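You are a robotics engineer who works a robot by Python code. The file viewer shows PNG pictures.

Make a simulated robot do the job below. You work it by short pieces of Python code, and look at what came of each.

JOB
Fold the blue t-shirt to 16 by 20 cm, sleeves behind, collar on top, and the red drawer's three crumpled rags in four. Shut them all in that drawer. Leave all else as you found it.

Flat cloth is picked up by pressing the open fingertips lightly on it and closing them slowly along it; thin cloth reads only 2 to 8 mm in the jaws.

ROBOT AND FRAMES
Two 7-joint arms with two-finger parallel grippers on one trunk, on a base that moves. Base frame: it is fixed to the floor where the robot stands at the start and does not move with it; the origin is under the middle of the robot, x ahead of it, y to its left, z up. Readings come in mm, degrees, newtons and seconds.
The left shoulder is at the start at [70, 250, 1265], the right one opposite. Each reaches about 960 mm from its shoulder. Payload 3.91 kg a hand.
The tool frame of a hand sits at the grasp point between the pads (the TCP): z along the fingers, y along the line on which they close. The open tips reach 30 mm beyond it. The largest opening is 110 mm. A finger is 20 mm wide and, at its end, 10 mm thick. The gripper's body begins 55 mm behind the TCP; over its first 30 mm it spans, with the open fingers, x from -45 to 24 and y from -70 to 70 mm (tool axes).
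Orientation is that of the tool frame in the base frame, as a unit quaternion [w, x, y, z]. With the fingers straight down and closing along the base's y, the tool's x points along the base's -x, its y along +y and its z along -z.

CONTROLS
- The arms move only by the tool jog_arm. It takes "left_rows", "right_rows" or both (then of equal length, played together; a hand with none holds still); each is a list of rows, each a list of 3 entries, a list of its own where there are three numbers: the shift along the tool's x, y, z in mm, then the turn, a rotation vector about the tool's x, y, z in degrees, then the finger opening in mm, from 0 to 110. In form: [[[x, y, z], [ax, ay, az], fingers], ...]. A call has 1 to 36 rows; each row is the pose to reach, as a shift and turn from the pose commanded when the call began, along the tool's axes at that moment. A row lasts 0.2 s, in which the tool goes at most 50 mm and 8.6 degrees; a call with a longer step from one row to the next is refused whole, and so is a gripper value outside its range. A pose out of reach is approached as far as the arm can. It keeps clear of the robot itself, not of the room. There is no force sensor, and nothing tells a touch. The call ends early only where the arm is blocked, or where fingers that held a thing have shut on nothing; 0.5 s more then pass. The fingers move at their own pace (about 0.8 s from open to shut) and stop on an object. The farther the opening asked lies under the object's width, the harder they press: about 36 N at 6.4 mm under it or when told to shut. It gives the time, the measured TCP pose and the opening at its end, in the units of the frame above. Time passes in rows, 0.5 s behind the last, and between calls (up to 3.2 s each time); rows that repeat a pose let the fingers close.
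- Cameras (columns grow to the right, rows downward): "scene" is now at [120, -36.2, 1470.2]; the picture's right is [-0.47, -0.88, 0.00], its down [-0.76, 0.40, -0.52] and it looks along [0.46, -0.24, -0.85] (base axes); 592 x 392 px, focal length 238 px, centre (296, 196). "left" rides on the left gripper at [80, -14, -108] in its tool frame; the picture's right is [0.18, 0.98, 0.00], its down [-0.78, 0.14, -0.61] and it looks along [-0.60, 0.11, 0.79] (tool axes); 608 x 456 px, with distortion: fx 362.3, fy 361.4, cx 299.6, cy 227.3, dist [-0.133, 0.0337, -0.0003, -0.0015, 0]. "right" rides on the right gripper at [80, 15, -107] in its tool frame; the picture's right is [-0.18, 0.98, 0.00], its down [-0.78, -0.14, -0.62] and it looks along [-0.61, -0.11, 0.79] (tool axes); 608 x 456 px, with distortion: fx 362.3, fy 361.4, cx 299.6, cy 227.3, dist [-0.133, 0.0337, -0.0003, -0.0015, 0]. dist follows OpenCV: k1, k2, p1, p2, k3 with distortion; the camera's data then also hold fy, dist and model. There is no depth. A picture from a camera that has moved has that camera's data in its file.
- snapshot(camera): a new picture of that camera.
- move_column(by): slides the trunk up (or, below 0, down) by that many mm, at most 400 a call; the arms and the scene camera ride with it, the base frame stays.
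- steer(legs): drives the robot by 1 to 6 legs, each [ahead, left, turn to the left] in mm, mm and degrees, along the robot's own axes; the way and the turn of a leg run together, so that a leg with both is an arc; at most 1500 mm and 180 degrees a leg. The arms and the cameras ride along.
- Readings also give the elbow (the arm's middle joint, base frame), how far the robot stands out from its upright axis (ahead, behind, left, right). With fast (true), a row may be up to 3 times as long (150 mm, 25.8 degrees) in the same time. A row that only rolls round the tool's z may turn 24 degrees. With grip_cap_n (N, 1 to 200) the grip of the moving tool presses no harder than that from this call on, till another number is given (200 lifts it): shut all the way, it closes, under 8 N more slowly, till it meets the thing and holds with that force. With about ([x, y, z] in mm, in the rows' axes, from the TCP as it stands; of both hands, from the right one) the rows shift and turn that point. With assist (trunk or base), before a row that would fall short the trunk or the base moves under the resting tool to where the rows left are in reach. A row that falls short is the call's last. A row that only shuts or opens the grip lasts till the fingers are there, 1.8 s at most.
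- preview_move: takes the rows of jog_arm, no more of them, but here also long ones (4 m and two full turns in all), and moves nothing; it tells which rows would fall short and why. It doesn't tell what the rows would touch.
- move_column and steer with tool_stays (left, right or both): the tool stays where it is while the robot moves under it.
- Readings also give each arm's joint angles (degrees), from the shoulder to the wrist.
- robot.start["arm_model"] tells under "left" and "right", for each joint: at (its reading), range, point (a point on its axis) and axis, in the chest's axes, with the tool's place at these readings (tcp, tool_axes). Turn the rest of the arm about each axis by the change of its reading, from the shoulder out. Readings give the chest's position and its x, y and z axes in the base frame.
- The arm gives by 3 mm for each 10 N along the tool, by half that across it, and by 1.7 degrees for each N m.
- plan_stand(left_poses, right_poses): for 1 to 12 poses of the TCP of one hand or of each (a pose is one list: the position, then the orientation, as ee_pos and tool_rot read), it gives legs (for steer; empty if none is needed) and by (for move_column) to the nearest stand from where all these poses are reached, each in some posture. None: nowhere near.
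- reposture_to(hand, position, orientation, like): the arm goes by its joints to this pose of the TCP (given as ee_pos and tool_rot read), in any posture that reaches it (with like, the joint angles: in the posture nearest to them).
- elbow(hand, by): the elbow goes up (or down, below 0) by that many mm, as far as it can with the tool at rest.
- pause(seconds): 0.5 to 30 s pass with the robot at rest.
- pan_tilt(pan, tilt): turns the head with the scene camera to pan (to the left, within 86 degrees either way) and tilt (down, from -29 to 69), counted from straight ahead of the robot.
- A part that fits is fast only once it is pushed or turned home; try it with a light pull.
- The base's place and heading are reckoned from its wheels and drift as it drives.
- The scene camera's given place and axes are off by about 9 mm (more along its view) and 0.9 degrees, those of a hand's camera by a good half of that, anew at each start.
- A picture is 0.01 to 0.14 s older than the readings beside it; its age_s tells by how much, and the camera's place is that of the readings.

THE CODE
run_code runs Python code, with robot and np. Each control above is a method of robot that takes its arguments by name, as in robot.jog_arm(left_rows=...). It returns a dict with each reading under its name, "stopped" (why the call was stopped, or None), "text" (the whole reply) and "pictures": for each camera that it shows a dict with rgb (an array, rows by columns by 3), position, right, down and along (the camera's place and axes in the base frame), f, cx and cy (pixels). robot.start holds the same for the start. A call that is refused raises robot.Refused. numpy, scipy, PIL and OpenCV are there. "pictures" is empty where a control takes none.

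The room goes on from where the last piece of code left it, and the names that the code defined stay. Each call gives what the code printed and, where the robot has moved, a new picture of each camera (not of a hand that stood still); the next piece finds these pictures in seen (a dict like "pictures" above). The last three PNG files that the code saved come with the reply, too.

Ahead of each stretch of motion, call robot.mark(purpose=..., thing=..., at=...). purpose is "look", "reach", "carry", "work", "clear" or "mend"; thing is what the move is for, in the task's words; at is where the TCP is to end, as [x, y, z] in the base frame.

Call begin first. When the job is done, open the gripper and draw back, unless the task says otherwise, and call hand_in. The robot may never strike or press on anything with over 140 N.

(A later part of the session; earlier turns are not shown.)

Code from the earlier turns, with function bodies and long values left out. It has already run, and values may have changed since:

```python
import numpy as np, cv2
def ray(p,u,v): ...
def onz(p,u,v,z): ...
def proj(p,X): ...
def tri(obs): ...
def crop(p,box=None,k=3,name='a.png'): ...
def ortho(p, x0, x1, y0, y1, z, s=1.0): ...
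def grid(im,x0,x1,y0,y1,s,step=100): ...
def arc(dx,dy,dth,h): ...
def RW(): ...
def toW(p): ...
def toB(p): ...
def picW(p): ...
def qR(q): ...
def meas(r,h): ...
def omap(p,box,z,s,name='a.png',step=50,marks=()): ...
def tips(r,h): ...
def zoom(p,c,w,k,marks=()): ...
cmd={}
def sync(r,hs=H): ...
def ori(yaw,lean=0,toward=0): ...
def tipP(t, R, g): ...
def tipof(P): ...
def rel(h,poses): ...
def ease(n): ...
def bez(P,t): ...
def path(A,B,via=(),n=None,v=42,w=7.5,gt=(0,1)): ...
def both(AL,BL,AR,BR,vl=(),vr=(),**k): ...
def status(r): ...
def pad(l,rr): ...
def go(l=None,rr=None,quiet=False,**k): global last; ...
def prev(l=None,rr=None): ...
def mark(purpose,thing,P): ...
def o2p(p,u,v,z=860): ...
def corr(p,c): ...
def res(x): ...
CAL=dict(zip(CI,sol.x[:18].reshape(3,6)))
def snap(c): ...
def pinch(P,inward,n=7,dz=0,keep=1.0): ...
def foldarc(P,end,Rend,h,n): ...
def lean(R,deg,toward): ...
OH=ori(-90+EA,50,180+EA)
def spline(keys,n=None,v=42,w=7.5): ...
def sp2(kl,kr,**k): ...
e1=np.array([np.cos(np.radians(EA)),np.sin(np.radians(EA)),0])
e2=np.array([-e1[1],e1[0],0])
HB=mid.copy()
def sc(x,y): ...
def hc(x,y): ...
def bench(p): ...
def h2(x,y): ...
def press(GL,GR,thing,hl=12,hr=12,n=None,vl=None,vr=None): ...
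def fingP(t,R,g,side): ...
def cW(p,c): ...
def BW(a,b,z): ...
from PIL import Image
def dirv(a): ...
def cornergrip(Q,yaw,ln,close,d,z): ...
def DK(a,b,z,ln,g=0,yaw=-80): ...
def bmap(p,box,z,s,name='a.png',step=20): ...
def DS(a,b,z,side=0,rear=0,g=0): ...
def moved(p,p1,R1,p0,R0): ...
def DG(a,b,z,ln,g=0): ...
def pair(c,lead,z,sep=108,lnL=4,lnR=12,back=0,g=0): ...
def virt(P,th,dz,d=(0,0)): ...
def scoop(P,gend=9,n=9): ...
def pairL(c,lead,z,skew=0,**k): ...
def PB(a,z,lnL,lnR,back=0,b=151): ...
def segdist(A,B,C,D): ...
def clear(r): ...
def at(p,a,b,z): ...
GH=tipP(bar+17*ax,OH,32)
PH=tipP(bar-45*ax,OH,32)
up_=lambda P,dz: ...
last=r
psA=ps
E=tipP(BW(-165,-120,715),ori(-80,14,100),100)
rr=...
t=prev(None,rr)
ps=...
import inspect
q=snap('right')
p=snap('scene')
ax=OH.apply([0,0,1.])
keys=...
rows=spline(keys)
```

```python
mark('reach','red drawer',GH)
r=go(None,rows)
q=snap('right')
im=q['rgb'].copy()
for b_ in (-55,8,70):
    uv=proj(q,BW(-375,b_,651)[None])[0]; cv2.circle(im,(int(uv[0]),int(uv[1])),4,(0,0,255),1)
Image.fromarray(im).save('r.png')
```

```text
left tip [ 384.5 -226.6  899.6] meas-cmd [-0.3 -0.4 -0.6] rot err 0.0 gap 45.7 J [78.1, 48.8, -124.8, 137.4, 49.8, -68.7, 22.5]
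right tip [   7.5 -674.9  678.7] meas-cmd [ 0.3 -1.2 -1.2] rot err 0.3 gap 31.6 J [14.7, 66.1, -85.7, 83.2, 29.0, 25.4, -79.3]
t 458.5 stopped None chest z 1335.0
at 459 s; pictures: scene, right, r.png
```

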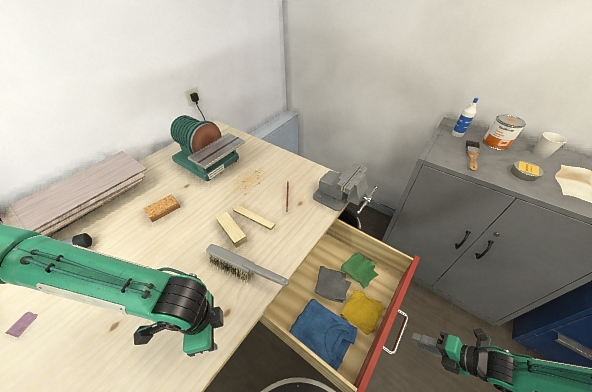

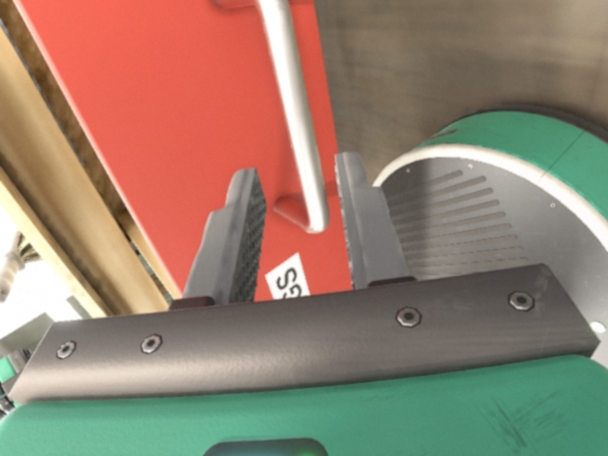

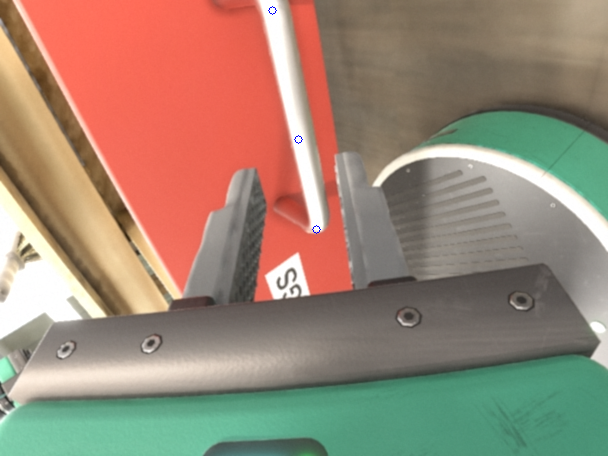

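```python
p=snap('scene'); bmap(p,(-420,120,-300,330),645,1.6,'s_map.png')
ty=OH.apply([0,1.,0])
G=(GH[0]+2.0*ty,OH,32)
Gc=(G[0],OH,0)
End=(G[0]+375*e1,OH,0)
rows1=path(cmd['right'],G,v=25)+[Gc]
rows2=path(Gc,End,v=28)
print(len(rows1),len(rows2))
print(prev(None,rows1+rows2))
print(np.round([bench(r_[0])[0] for r_ in rows2]))
```

```text
5 17
every row is in reach
[-373. -357. -338. -316. -292. -266. -240. -213. -185. -158. -131. -106.  -82.  -60.  -40.  -24.  -11.]
at 459 s; pictures: scene, s_map.png
```

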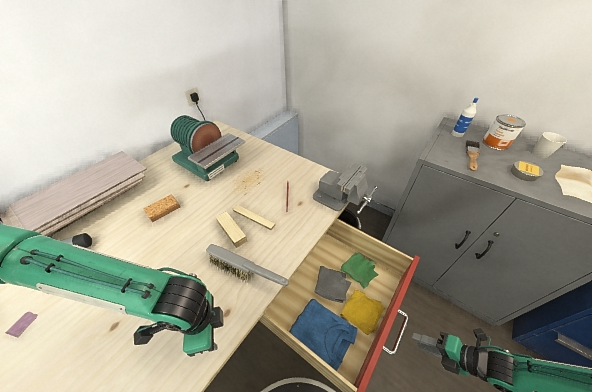

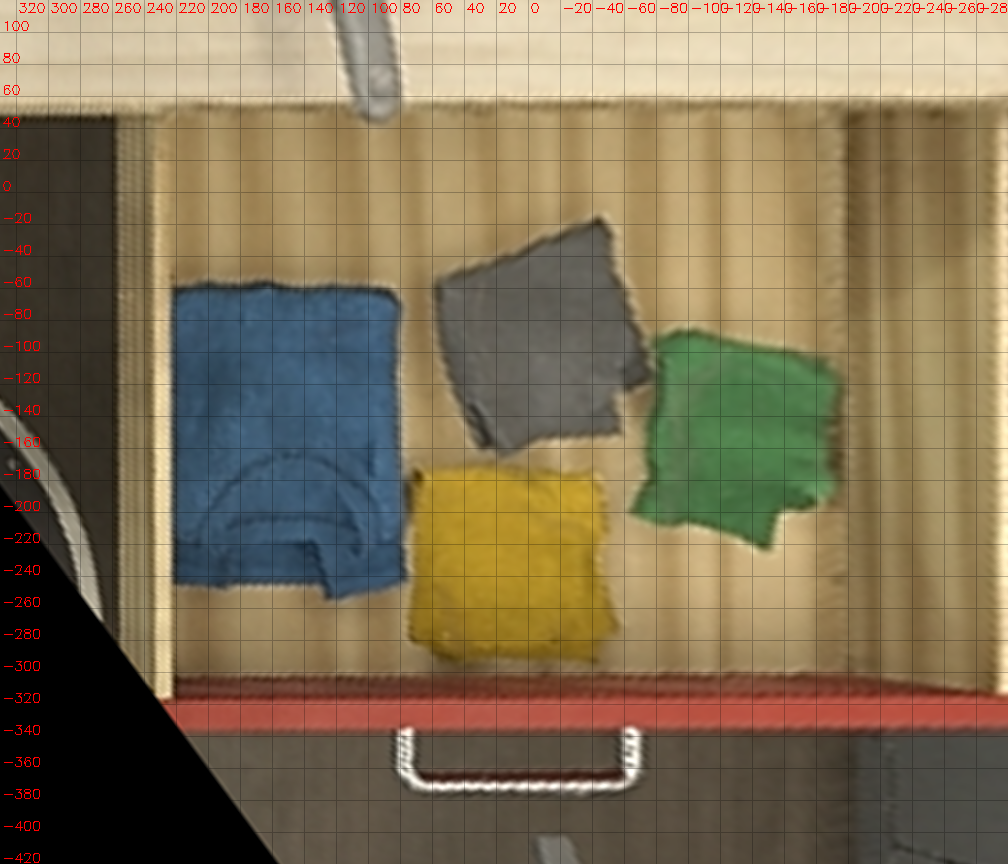

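```python
mark('reach','red drawer',G)
r=go(None,rows1)
print('gap',r['right_finger_gap'], 'bench', bench(meas(r,'right')[0]))
if 8<r['right_finger_gap']<20 and not r['stopped']:
    End=(G[0]+378*e1,OH,0)
    mark('work','red drawer',End)
    r=go(None,path(Gc,End,v=26))
    print('bench meas', bench(meas(r,'right')[0]), 'cmd', bench(End[0]))
    p=snap('scene'); crop(p,(220,180,420,380),5,'s.png')
```

```text
left tip [ 384.8 -226.2  899.4] meas-cmd [ 0.1  0.  -0.8] rot err 0.0 gap 45.7 J [78.1, 48.8, -124.8, 137.4, 49.8, -68.7, 22.5]
right tip [  54.  -666.9  638.5] meas-cmd [ 1.2 -1.4 -0.2] rot err 0.4 gap 13.8 J [16.0, 57.8, -85.3, 76.0, 27.5, 24.1, -78.4]
t 460.2 stopped None chest z 1334.8
gap 13.8 bench [-385.3    6.4  657.6]
left tip [ 384.5 -226.1  899.7] meas-cmd [-0.2  0.1 -0.5] rot err 0.0 gap 45.7 J [78.1, 48.8, -124.8, 137.4, 49.8, -68.7, 22.5]
right tip [ 414.8 -601.3  635.4] meas-cmd [-9.9 -1.5 -2.8] rot err 0.8 gap 13.8 J [39.2, 22.1, -95.5, 57.7, 26.7, 2.6, -62.7]
t 464.4 stopped None chest z 1334.7
bench meas [-18.2   8.2 655. ] cmd [ -8.2   7.9 657.8]
at 464 s; pictures: scene, right, s.png
```

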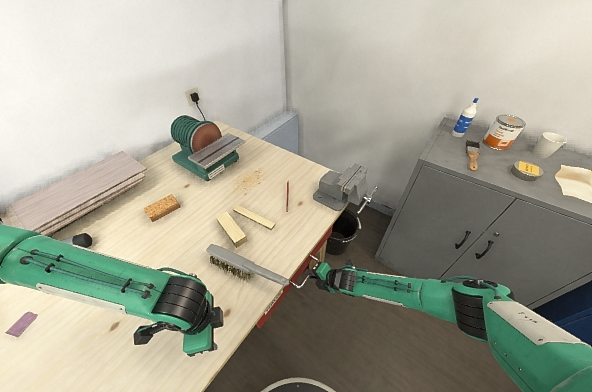

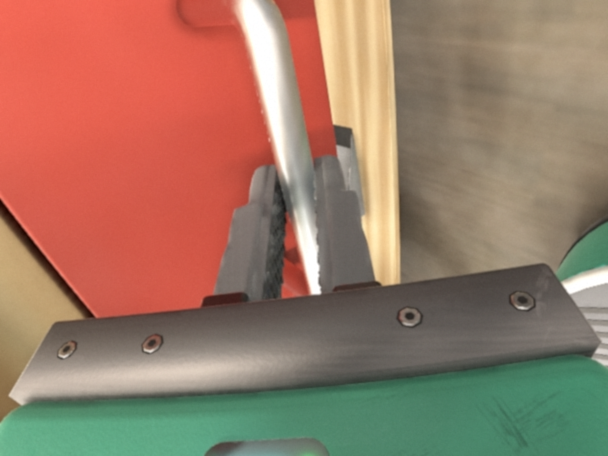

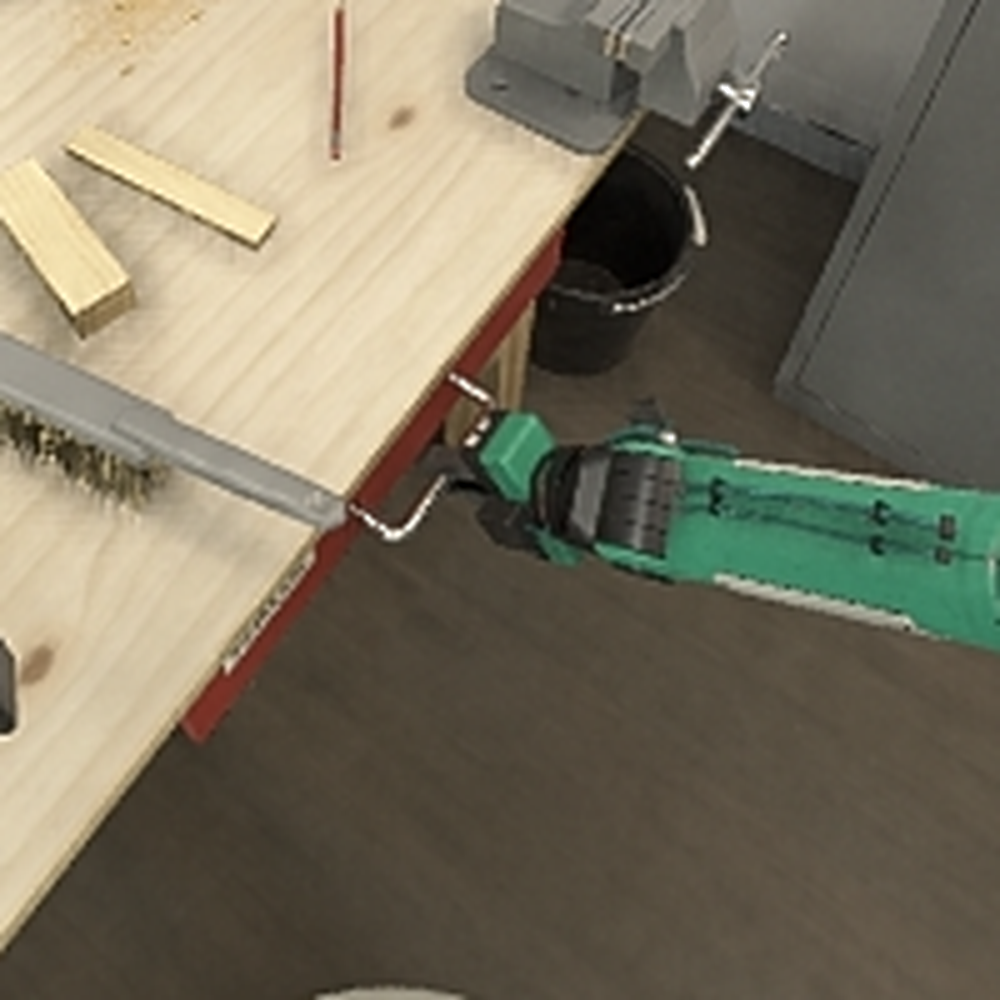

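```python
E2=(End[0]+13*e1,OH,0)
mark('work','red drawer',E2)
r=go(None,path(End,E2,n=2))
print('bench meas', bench(meas(r,'right')[0]), 'cmd', bench(E2[0]))
p=snap('scene'); crop(p,(220,180,420,380),5,'s.png')
bmap(p,(-120,120,-300,330),651,1.6,'s_map.png')
```

```text
left tip [ 383.6 -226.2  899.8] meas-cmd [-1.2  0.1 -0.4] rot err 0.2 gap 45.7 J [78.1, 48.8, -124.8, 137.4, 49.8, -68.7, 22.5]
right tip [ 424.5 -599.6  635.2] meas-cmd [-12.9  -2.   -2.9] rot err 1.0 gap 13.8 J [40.2, 20.5, -96.9, 55.9, 27.1, 2.8, -61.7]
t 465.2 stopped None chest z 1335.0
bench meas [ -8.3   8.2 654.9] cmd [  4.8   7.9 657.8]
at 465 s; pictures: scene, right, s.png, s_map.png
```

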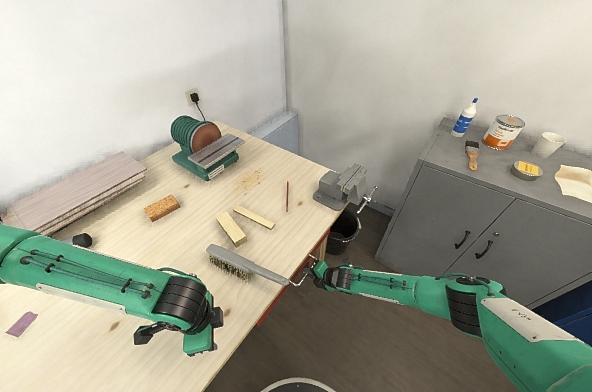

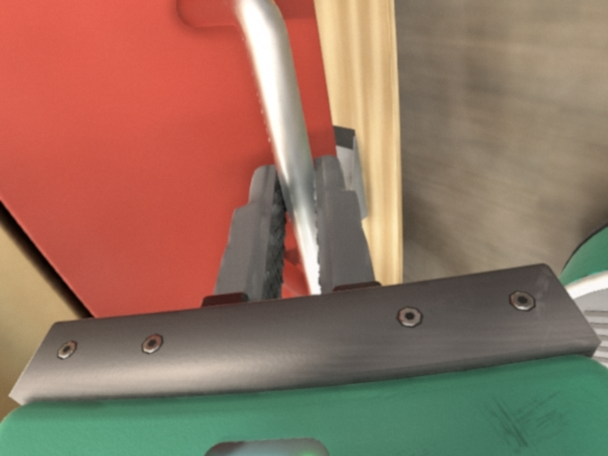

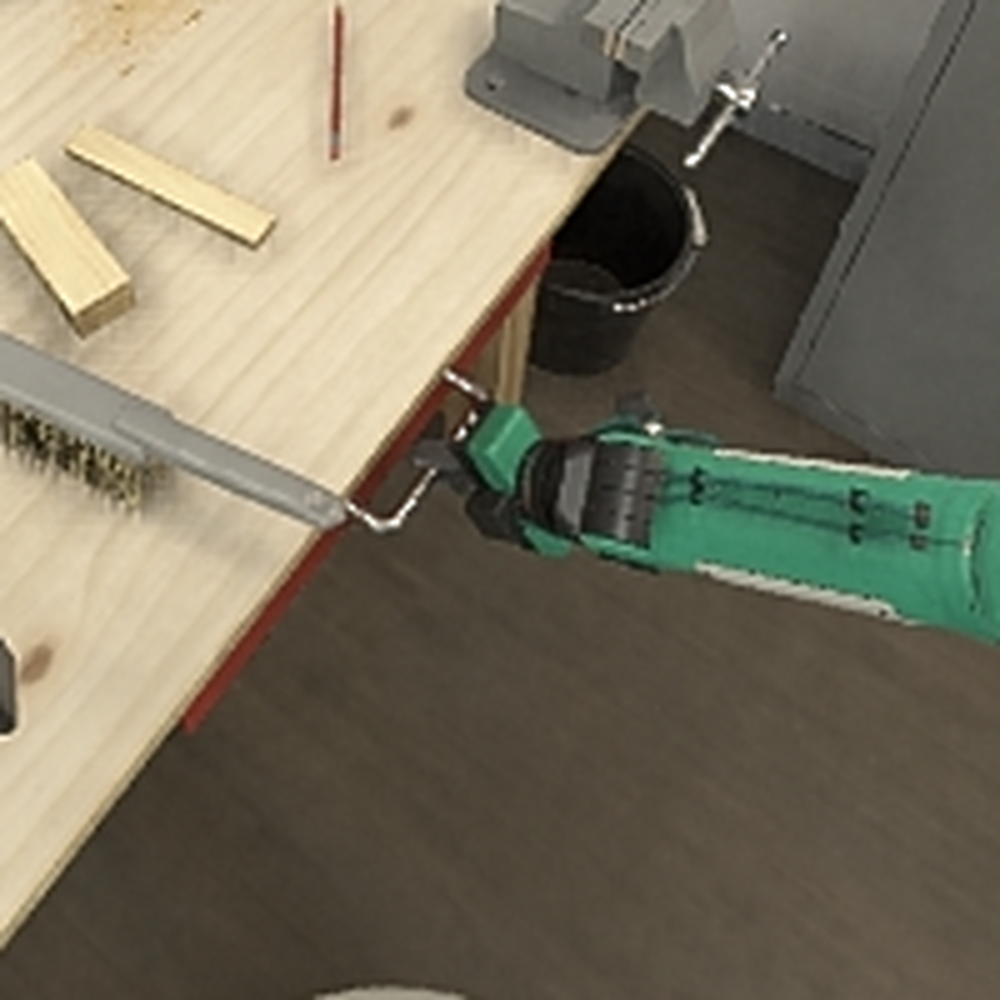

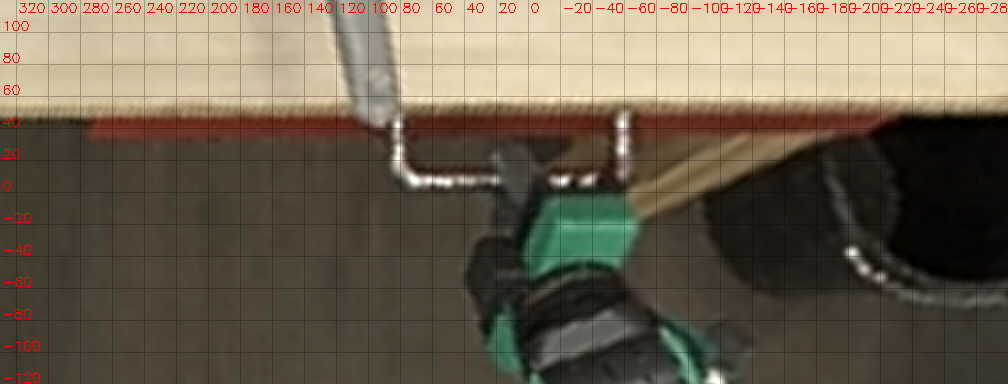

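```python
E3=(E2[0]+5*e1,OH,0)
mark('work','red drawer',E3)
p0=p
r=go(None,[E3])
print('bench meas', bench(meas(r,'right')[0]), 'cmd', bench(E3[0]))
p=snap('scene'); crop(p,(220,180,420,380),5,'s.png')
bmap(p,(-120,120,-300,330),651,1.6,'s_map.png')
```

```text
left tip [ 383.  -226.5  900.2] meas-cmd [-1.8 -0.3  0. ] rot err 0.2 gap 45.7 J [78.1, 48.8, -124.8, 137.3, 49.9, -68.7, 22.4]
right tip [ 424.6 -599.6  635.3] meas-cmd [-17.7  -2.9  -2.8] rot err 1.1 gap 13.8 J [40.5, 20.3, -97.5, 55.7, 27.2, 2.6, -61.2]
t 465.7 stopped None chest z 1335.1
bench meas [ -8.2   8.2 655. ] cmd [  9.8   7.9 657.8]
at 466 s; pictures: scene, s.png, s_map.png
```

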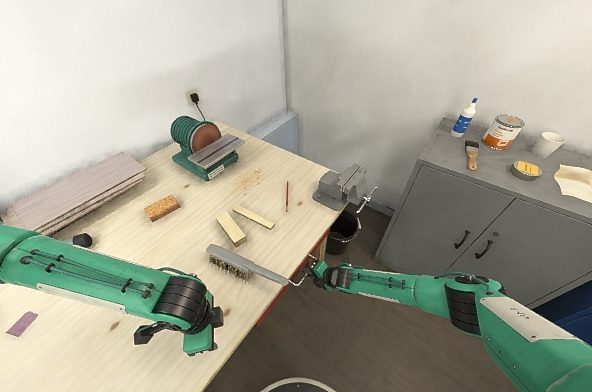

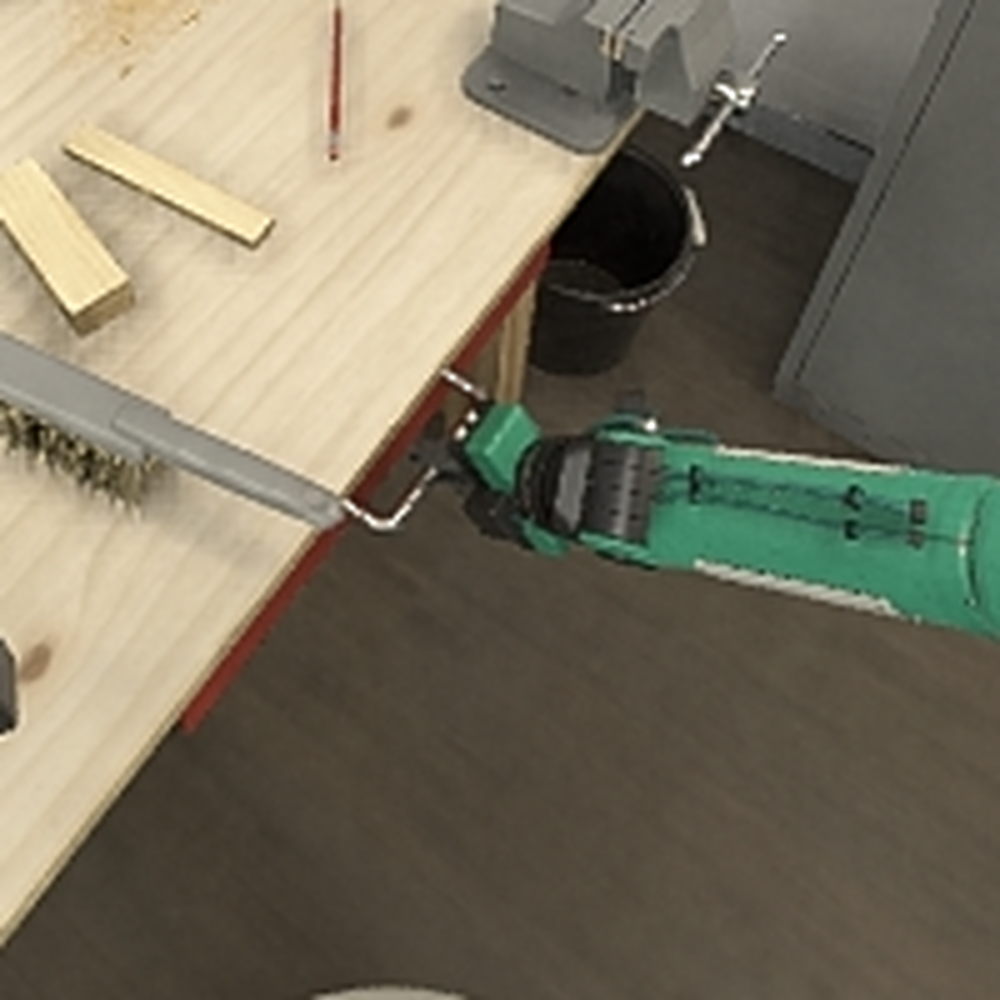

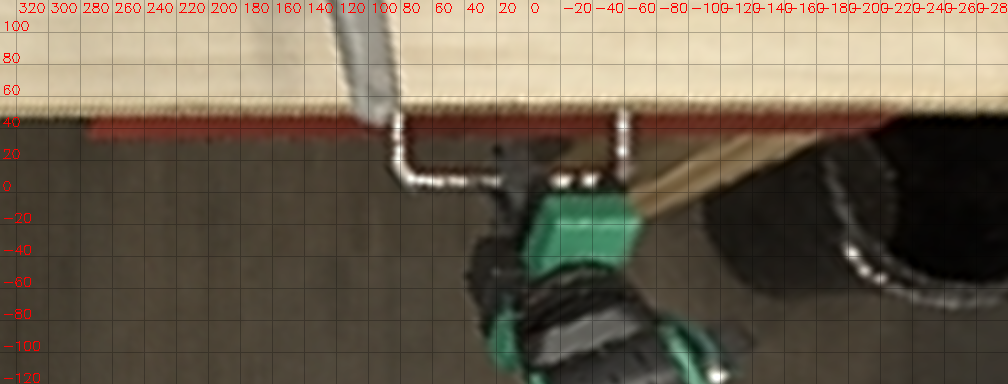

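```python
pm=meas(last,'right')[0]
U=(E3[0]-16*e1-1.0*np.array([0,0,1.]),OH,0)
O=(U[0],OH,34)
B1=(U[0]-60*ax,OH,36)
B2=(U[0]-150*ax+np.array([0,0,15.]),OH,60)
rr=[U,O]+spline([O,B1,B2],v=36)
L=cmd['left']
L2=(L[0]+np.array([-20,0,80.]),L[1],L[2])
ll=[L,L]+path(L,L2,n=len(rr)-2)
print(prev(ll,rr))
mark('clear','red drawer',B2)
r=go(ll,rr)
p=snap('scene'); Image.fromarray(p['rgb']).resize((1184,784),Image.LANCZOS).save('s.png')
bmap(p,(-120,120,-300,330),651,1.6,'s_map.png')
```

```text
left hand would fall short: row 7, 8 (row 7: joint 4 at its end (1 is at the shoulder); short by 13.0 mm and 0.0 degrees; the last pose is in reach with the trunk moved by 50.0 mm; with assist the robot looks for a place from which the rows are in reach)
left tip [ 371.  -226.8  957.8] meas-cmd [  6.2  -0.6 -22.4] rot err 0.0 gap 45.7 J [83.3, 49.0, -120.8, 144.3, 56.9, -73.9, 24.9]
right tip [ 326.2 -620.1  734.9] meas-cmd [ 12.4   0.1 -14. ] rot err 0.4 gap 55.4 J [35.0, 43.0, -85.4, 88.4, 29.4, -8.6, -71.0]
t 467.8 stopped None chest z 1334.4
at 468 s; pictures: scene, right, left, s.png, s_map.png
```

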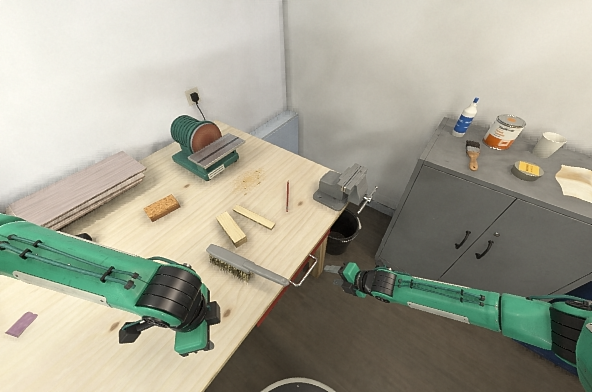

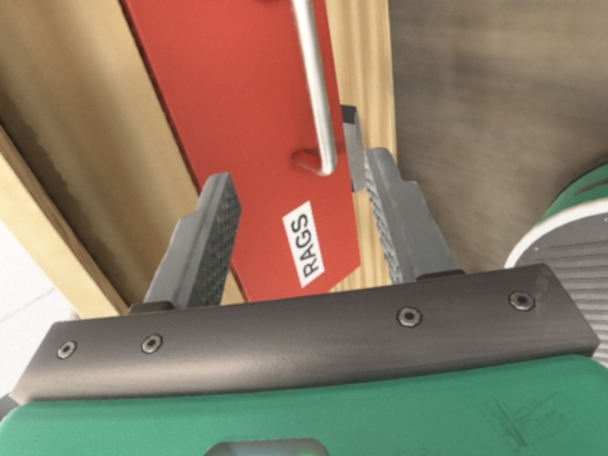

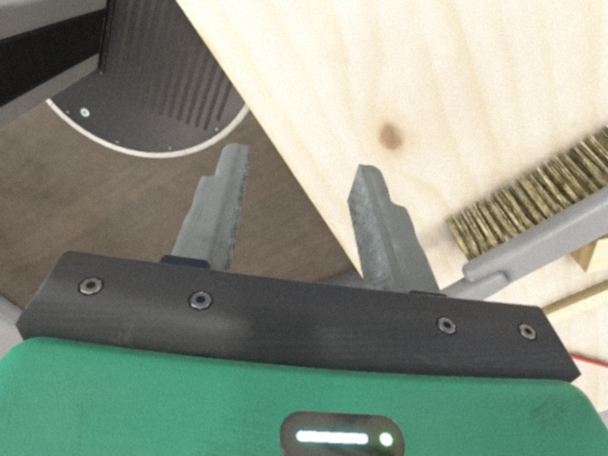

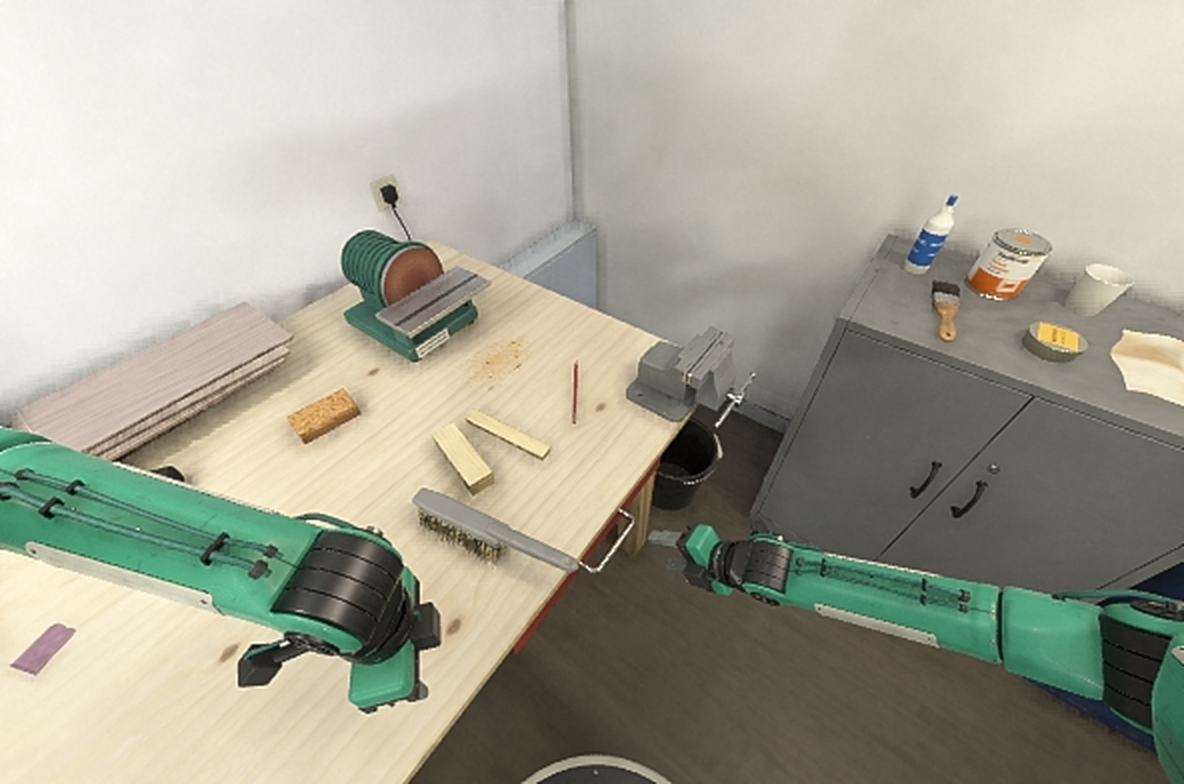

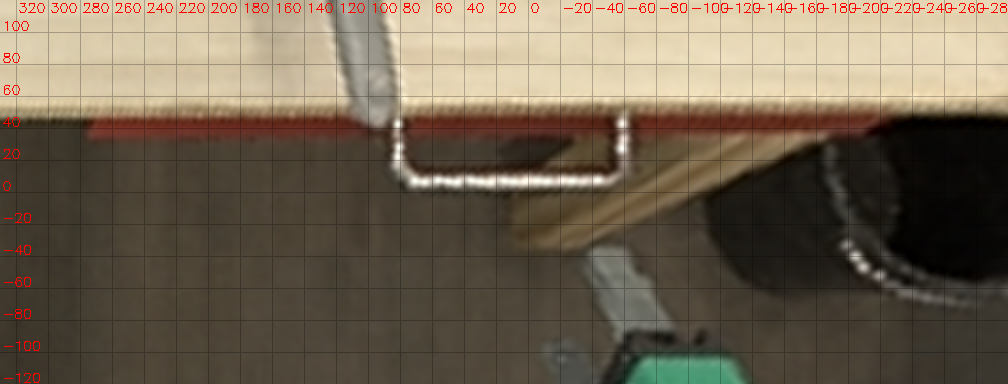

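```python
sync(last)
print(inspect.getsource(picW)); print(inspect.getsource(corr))
s0=robot.start['pictures']['scene']
Image.fromarray(s0['rgb']).resize((1184,784),Image.LANCZOS).save('start.png')
p=snap('scene')
bmap(p,(0,800,-450,900),850,0.8,'now_map.png',step=100)
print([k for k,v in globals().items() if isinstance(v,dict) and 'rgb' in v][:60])
```

```text
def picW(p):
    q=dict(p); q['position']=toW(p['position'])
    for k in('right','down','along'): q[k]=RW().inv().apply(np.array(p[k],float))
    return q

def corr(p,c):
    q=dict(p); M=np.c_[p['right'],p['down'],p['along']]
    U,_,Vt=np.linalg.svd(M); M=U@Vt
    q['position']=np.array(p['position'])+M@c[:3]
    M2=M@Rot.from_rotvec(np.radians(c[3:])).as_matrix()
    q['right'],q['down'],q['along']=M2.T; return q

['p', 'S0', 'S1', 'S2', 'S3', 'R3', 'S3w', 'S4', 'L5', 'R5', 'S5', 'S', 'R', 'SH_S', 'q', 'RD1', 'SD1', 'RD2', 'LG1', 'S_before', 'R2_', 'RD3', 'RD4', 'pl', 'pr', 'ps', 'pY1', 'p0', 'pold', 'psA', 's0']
at 468 s; pictures: start.png, now_map.png
```

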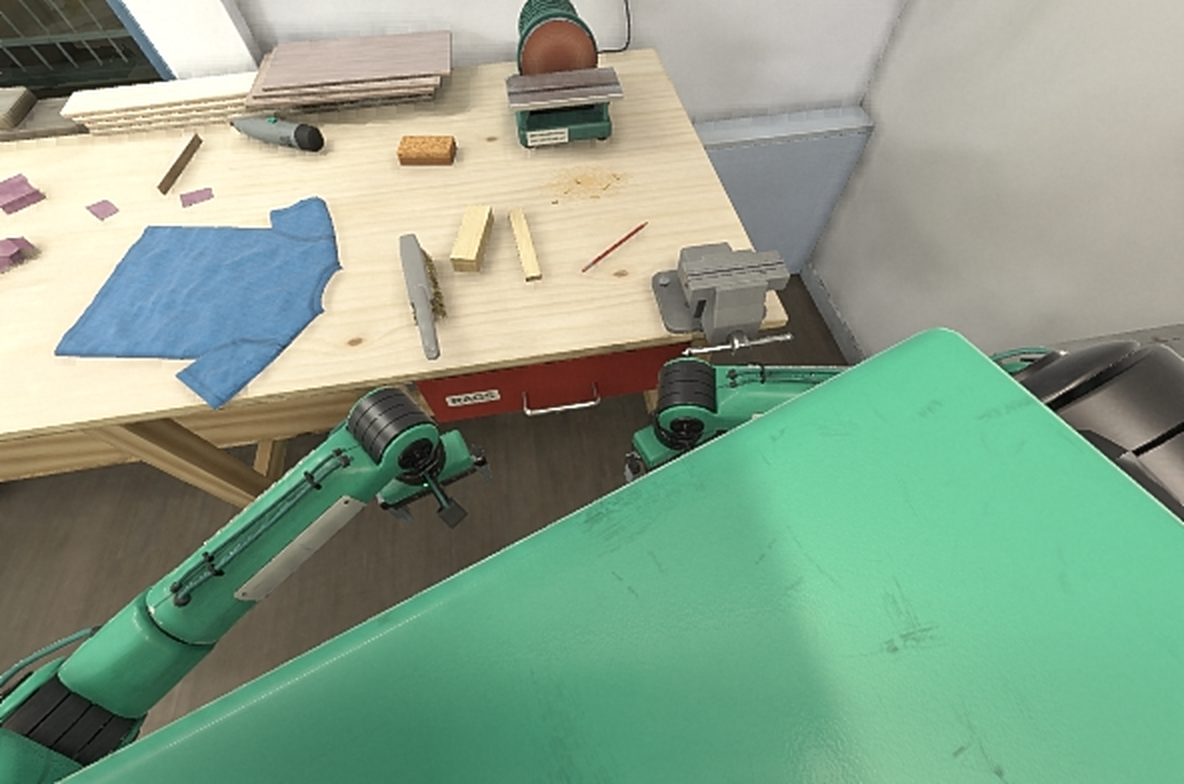

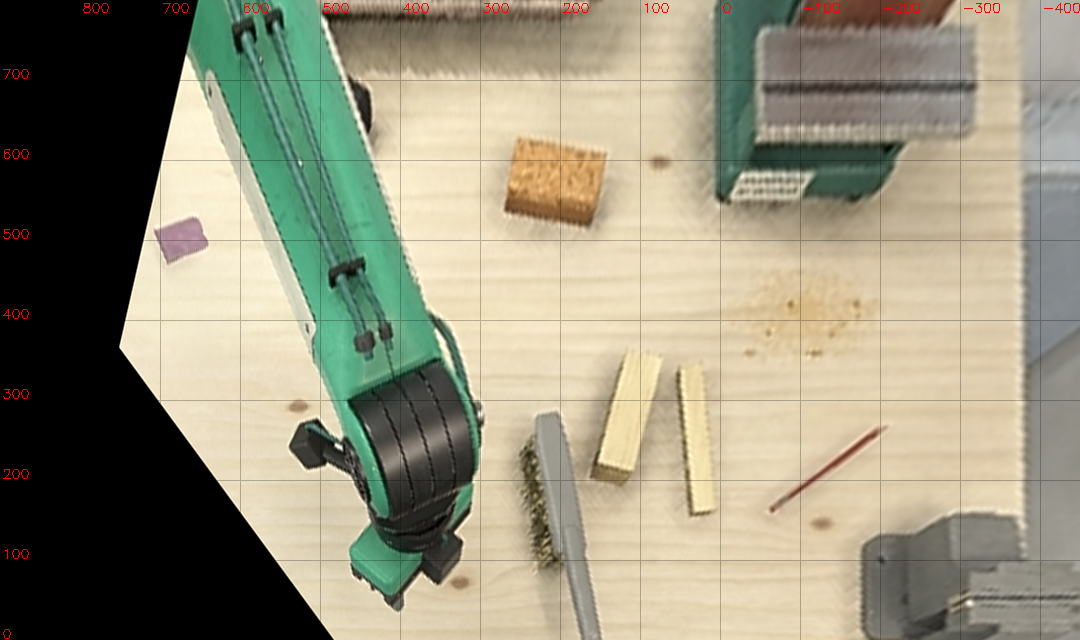

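```python
s0w=corr(picW(s0),CAL['scene'])
bmap(s0w,(-50,800,-450,900),850,0.8,'start_map.png',step=100)
bmap(p,(-50,800,-450,900),850,0.8,'now_map.png',step=100)
print(bench(s0w['position']),bench(p['position']))
for nm,a,b_ in (('brush handle end',(432/2,354/2),(573/2,565/2)),('brush head end',(407/2,237/2),(420/2,493/2)),('pencil tip',(647/2,223/2),(576/2,361/2)),('pencil end',(583/2,271/2),(574/2,423/2))):
    try: 
        t=tri(s0w,a,p,b_); print(nm,t)
    except Exception as e: print(nm,e)
```

```text
[-449.3   25.6 1464.3] [-219.2  385.6 1552.3]
brush handle end tri() takes 1 positional argument but 4 were given
brush head end tri() takes 1 positional argument but 4 were given
pencil tip tri() takes 1 positional argument but 4 were given
pencil end tri() takes 1 positional argument but 4 were given
at 468 s; pictures: start_map.png, now_map.png
```

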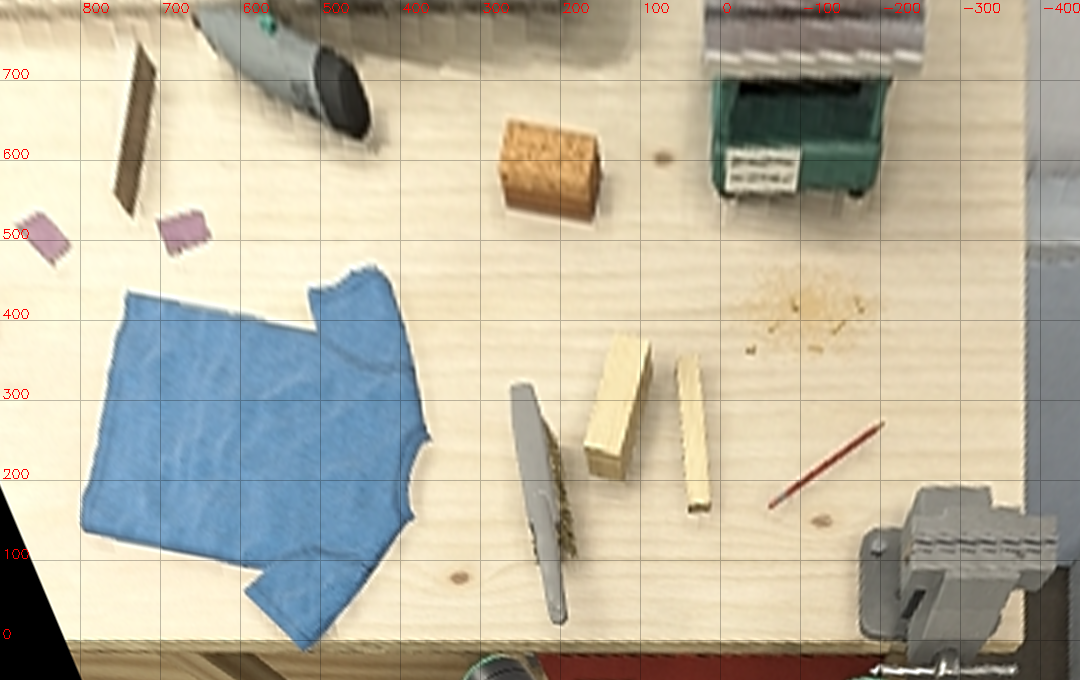

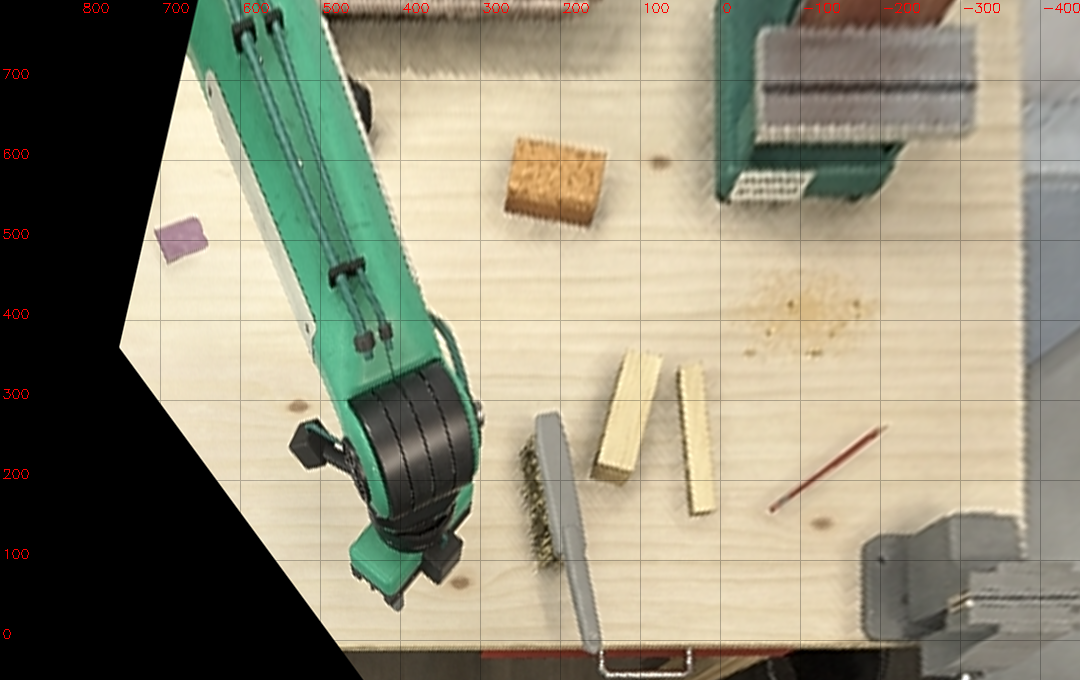

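```python
for nm,a,b_ in (('brush handle end',(432/2,354/2),(573/2,565/2)),('brush head end',(407/2,237/2),(420/2,493/2)),('pencil tip',(647/2,223/2),(576/2,361/2)),('pencil end',(583/2,271/2),(574/2,423/2)),('handle left bend',(528/2,413/2),(596/2,571/2)),('handle right bend',(598/2,402/2),(633/2,520/2))):
    X,res=tri([(s0w,*a),(p,*b_)]); print(nm,np.round(bench(X)),res)
print('right tip',bench(tipof(cmd['right'])),'left tip',bench(tipof(cmd['left'])))
```

```text
brush handle end [-30. 181. 924.] [1.6, 1.6]
brush head end [237. 227. 908.] [1.0, 1.0]
pencil tip [ 264. -203.  852.] [0.8, 0.8]
pencil end [160. -62. 853.] [1.2, 1.2]
handle left bend [  8.  76. 650.] [1.0, 1.0]
handle right bend [ 13. -63. 639.] [2.1, 2.1]
right tip [-86.    5.3 734.9] left tip [ 26.3 384.8 957.8]
at 468 s; pictures: none, as the robot has not moved
```

Request:
hand_in()

```text
Handed in.
```

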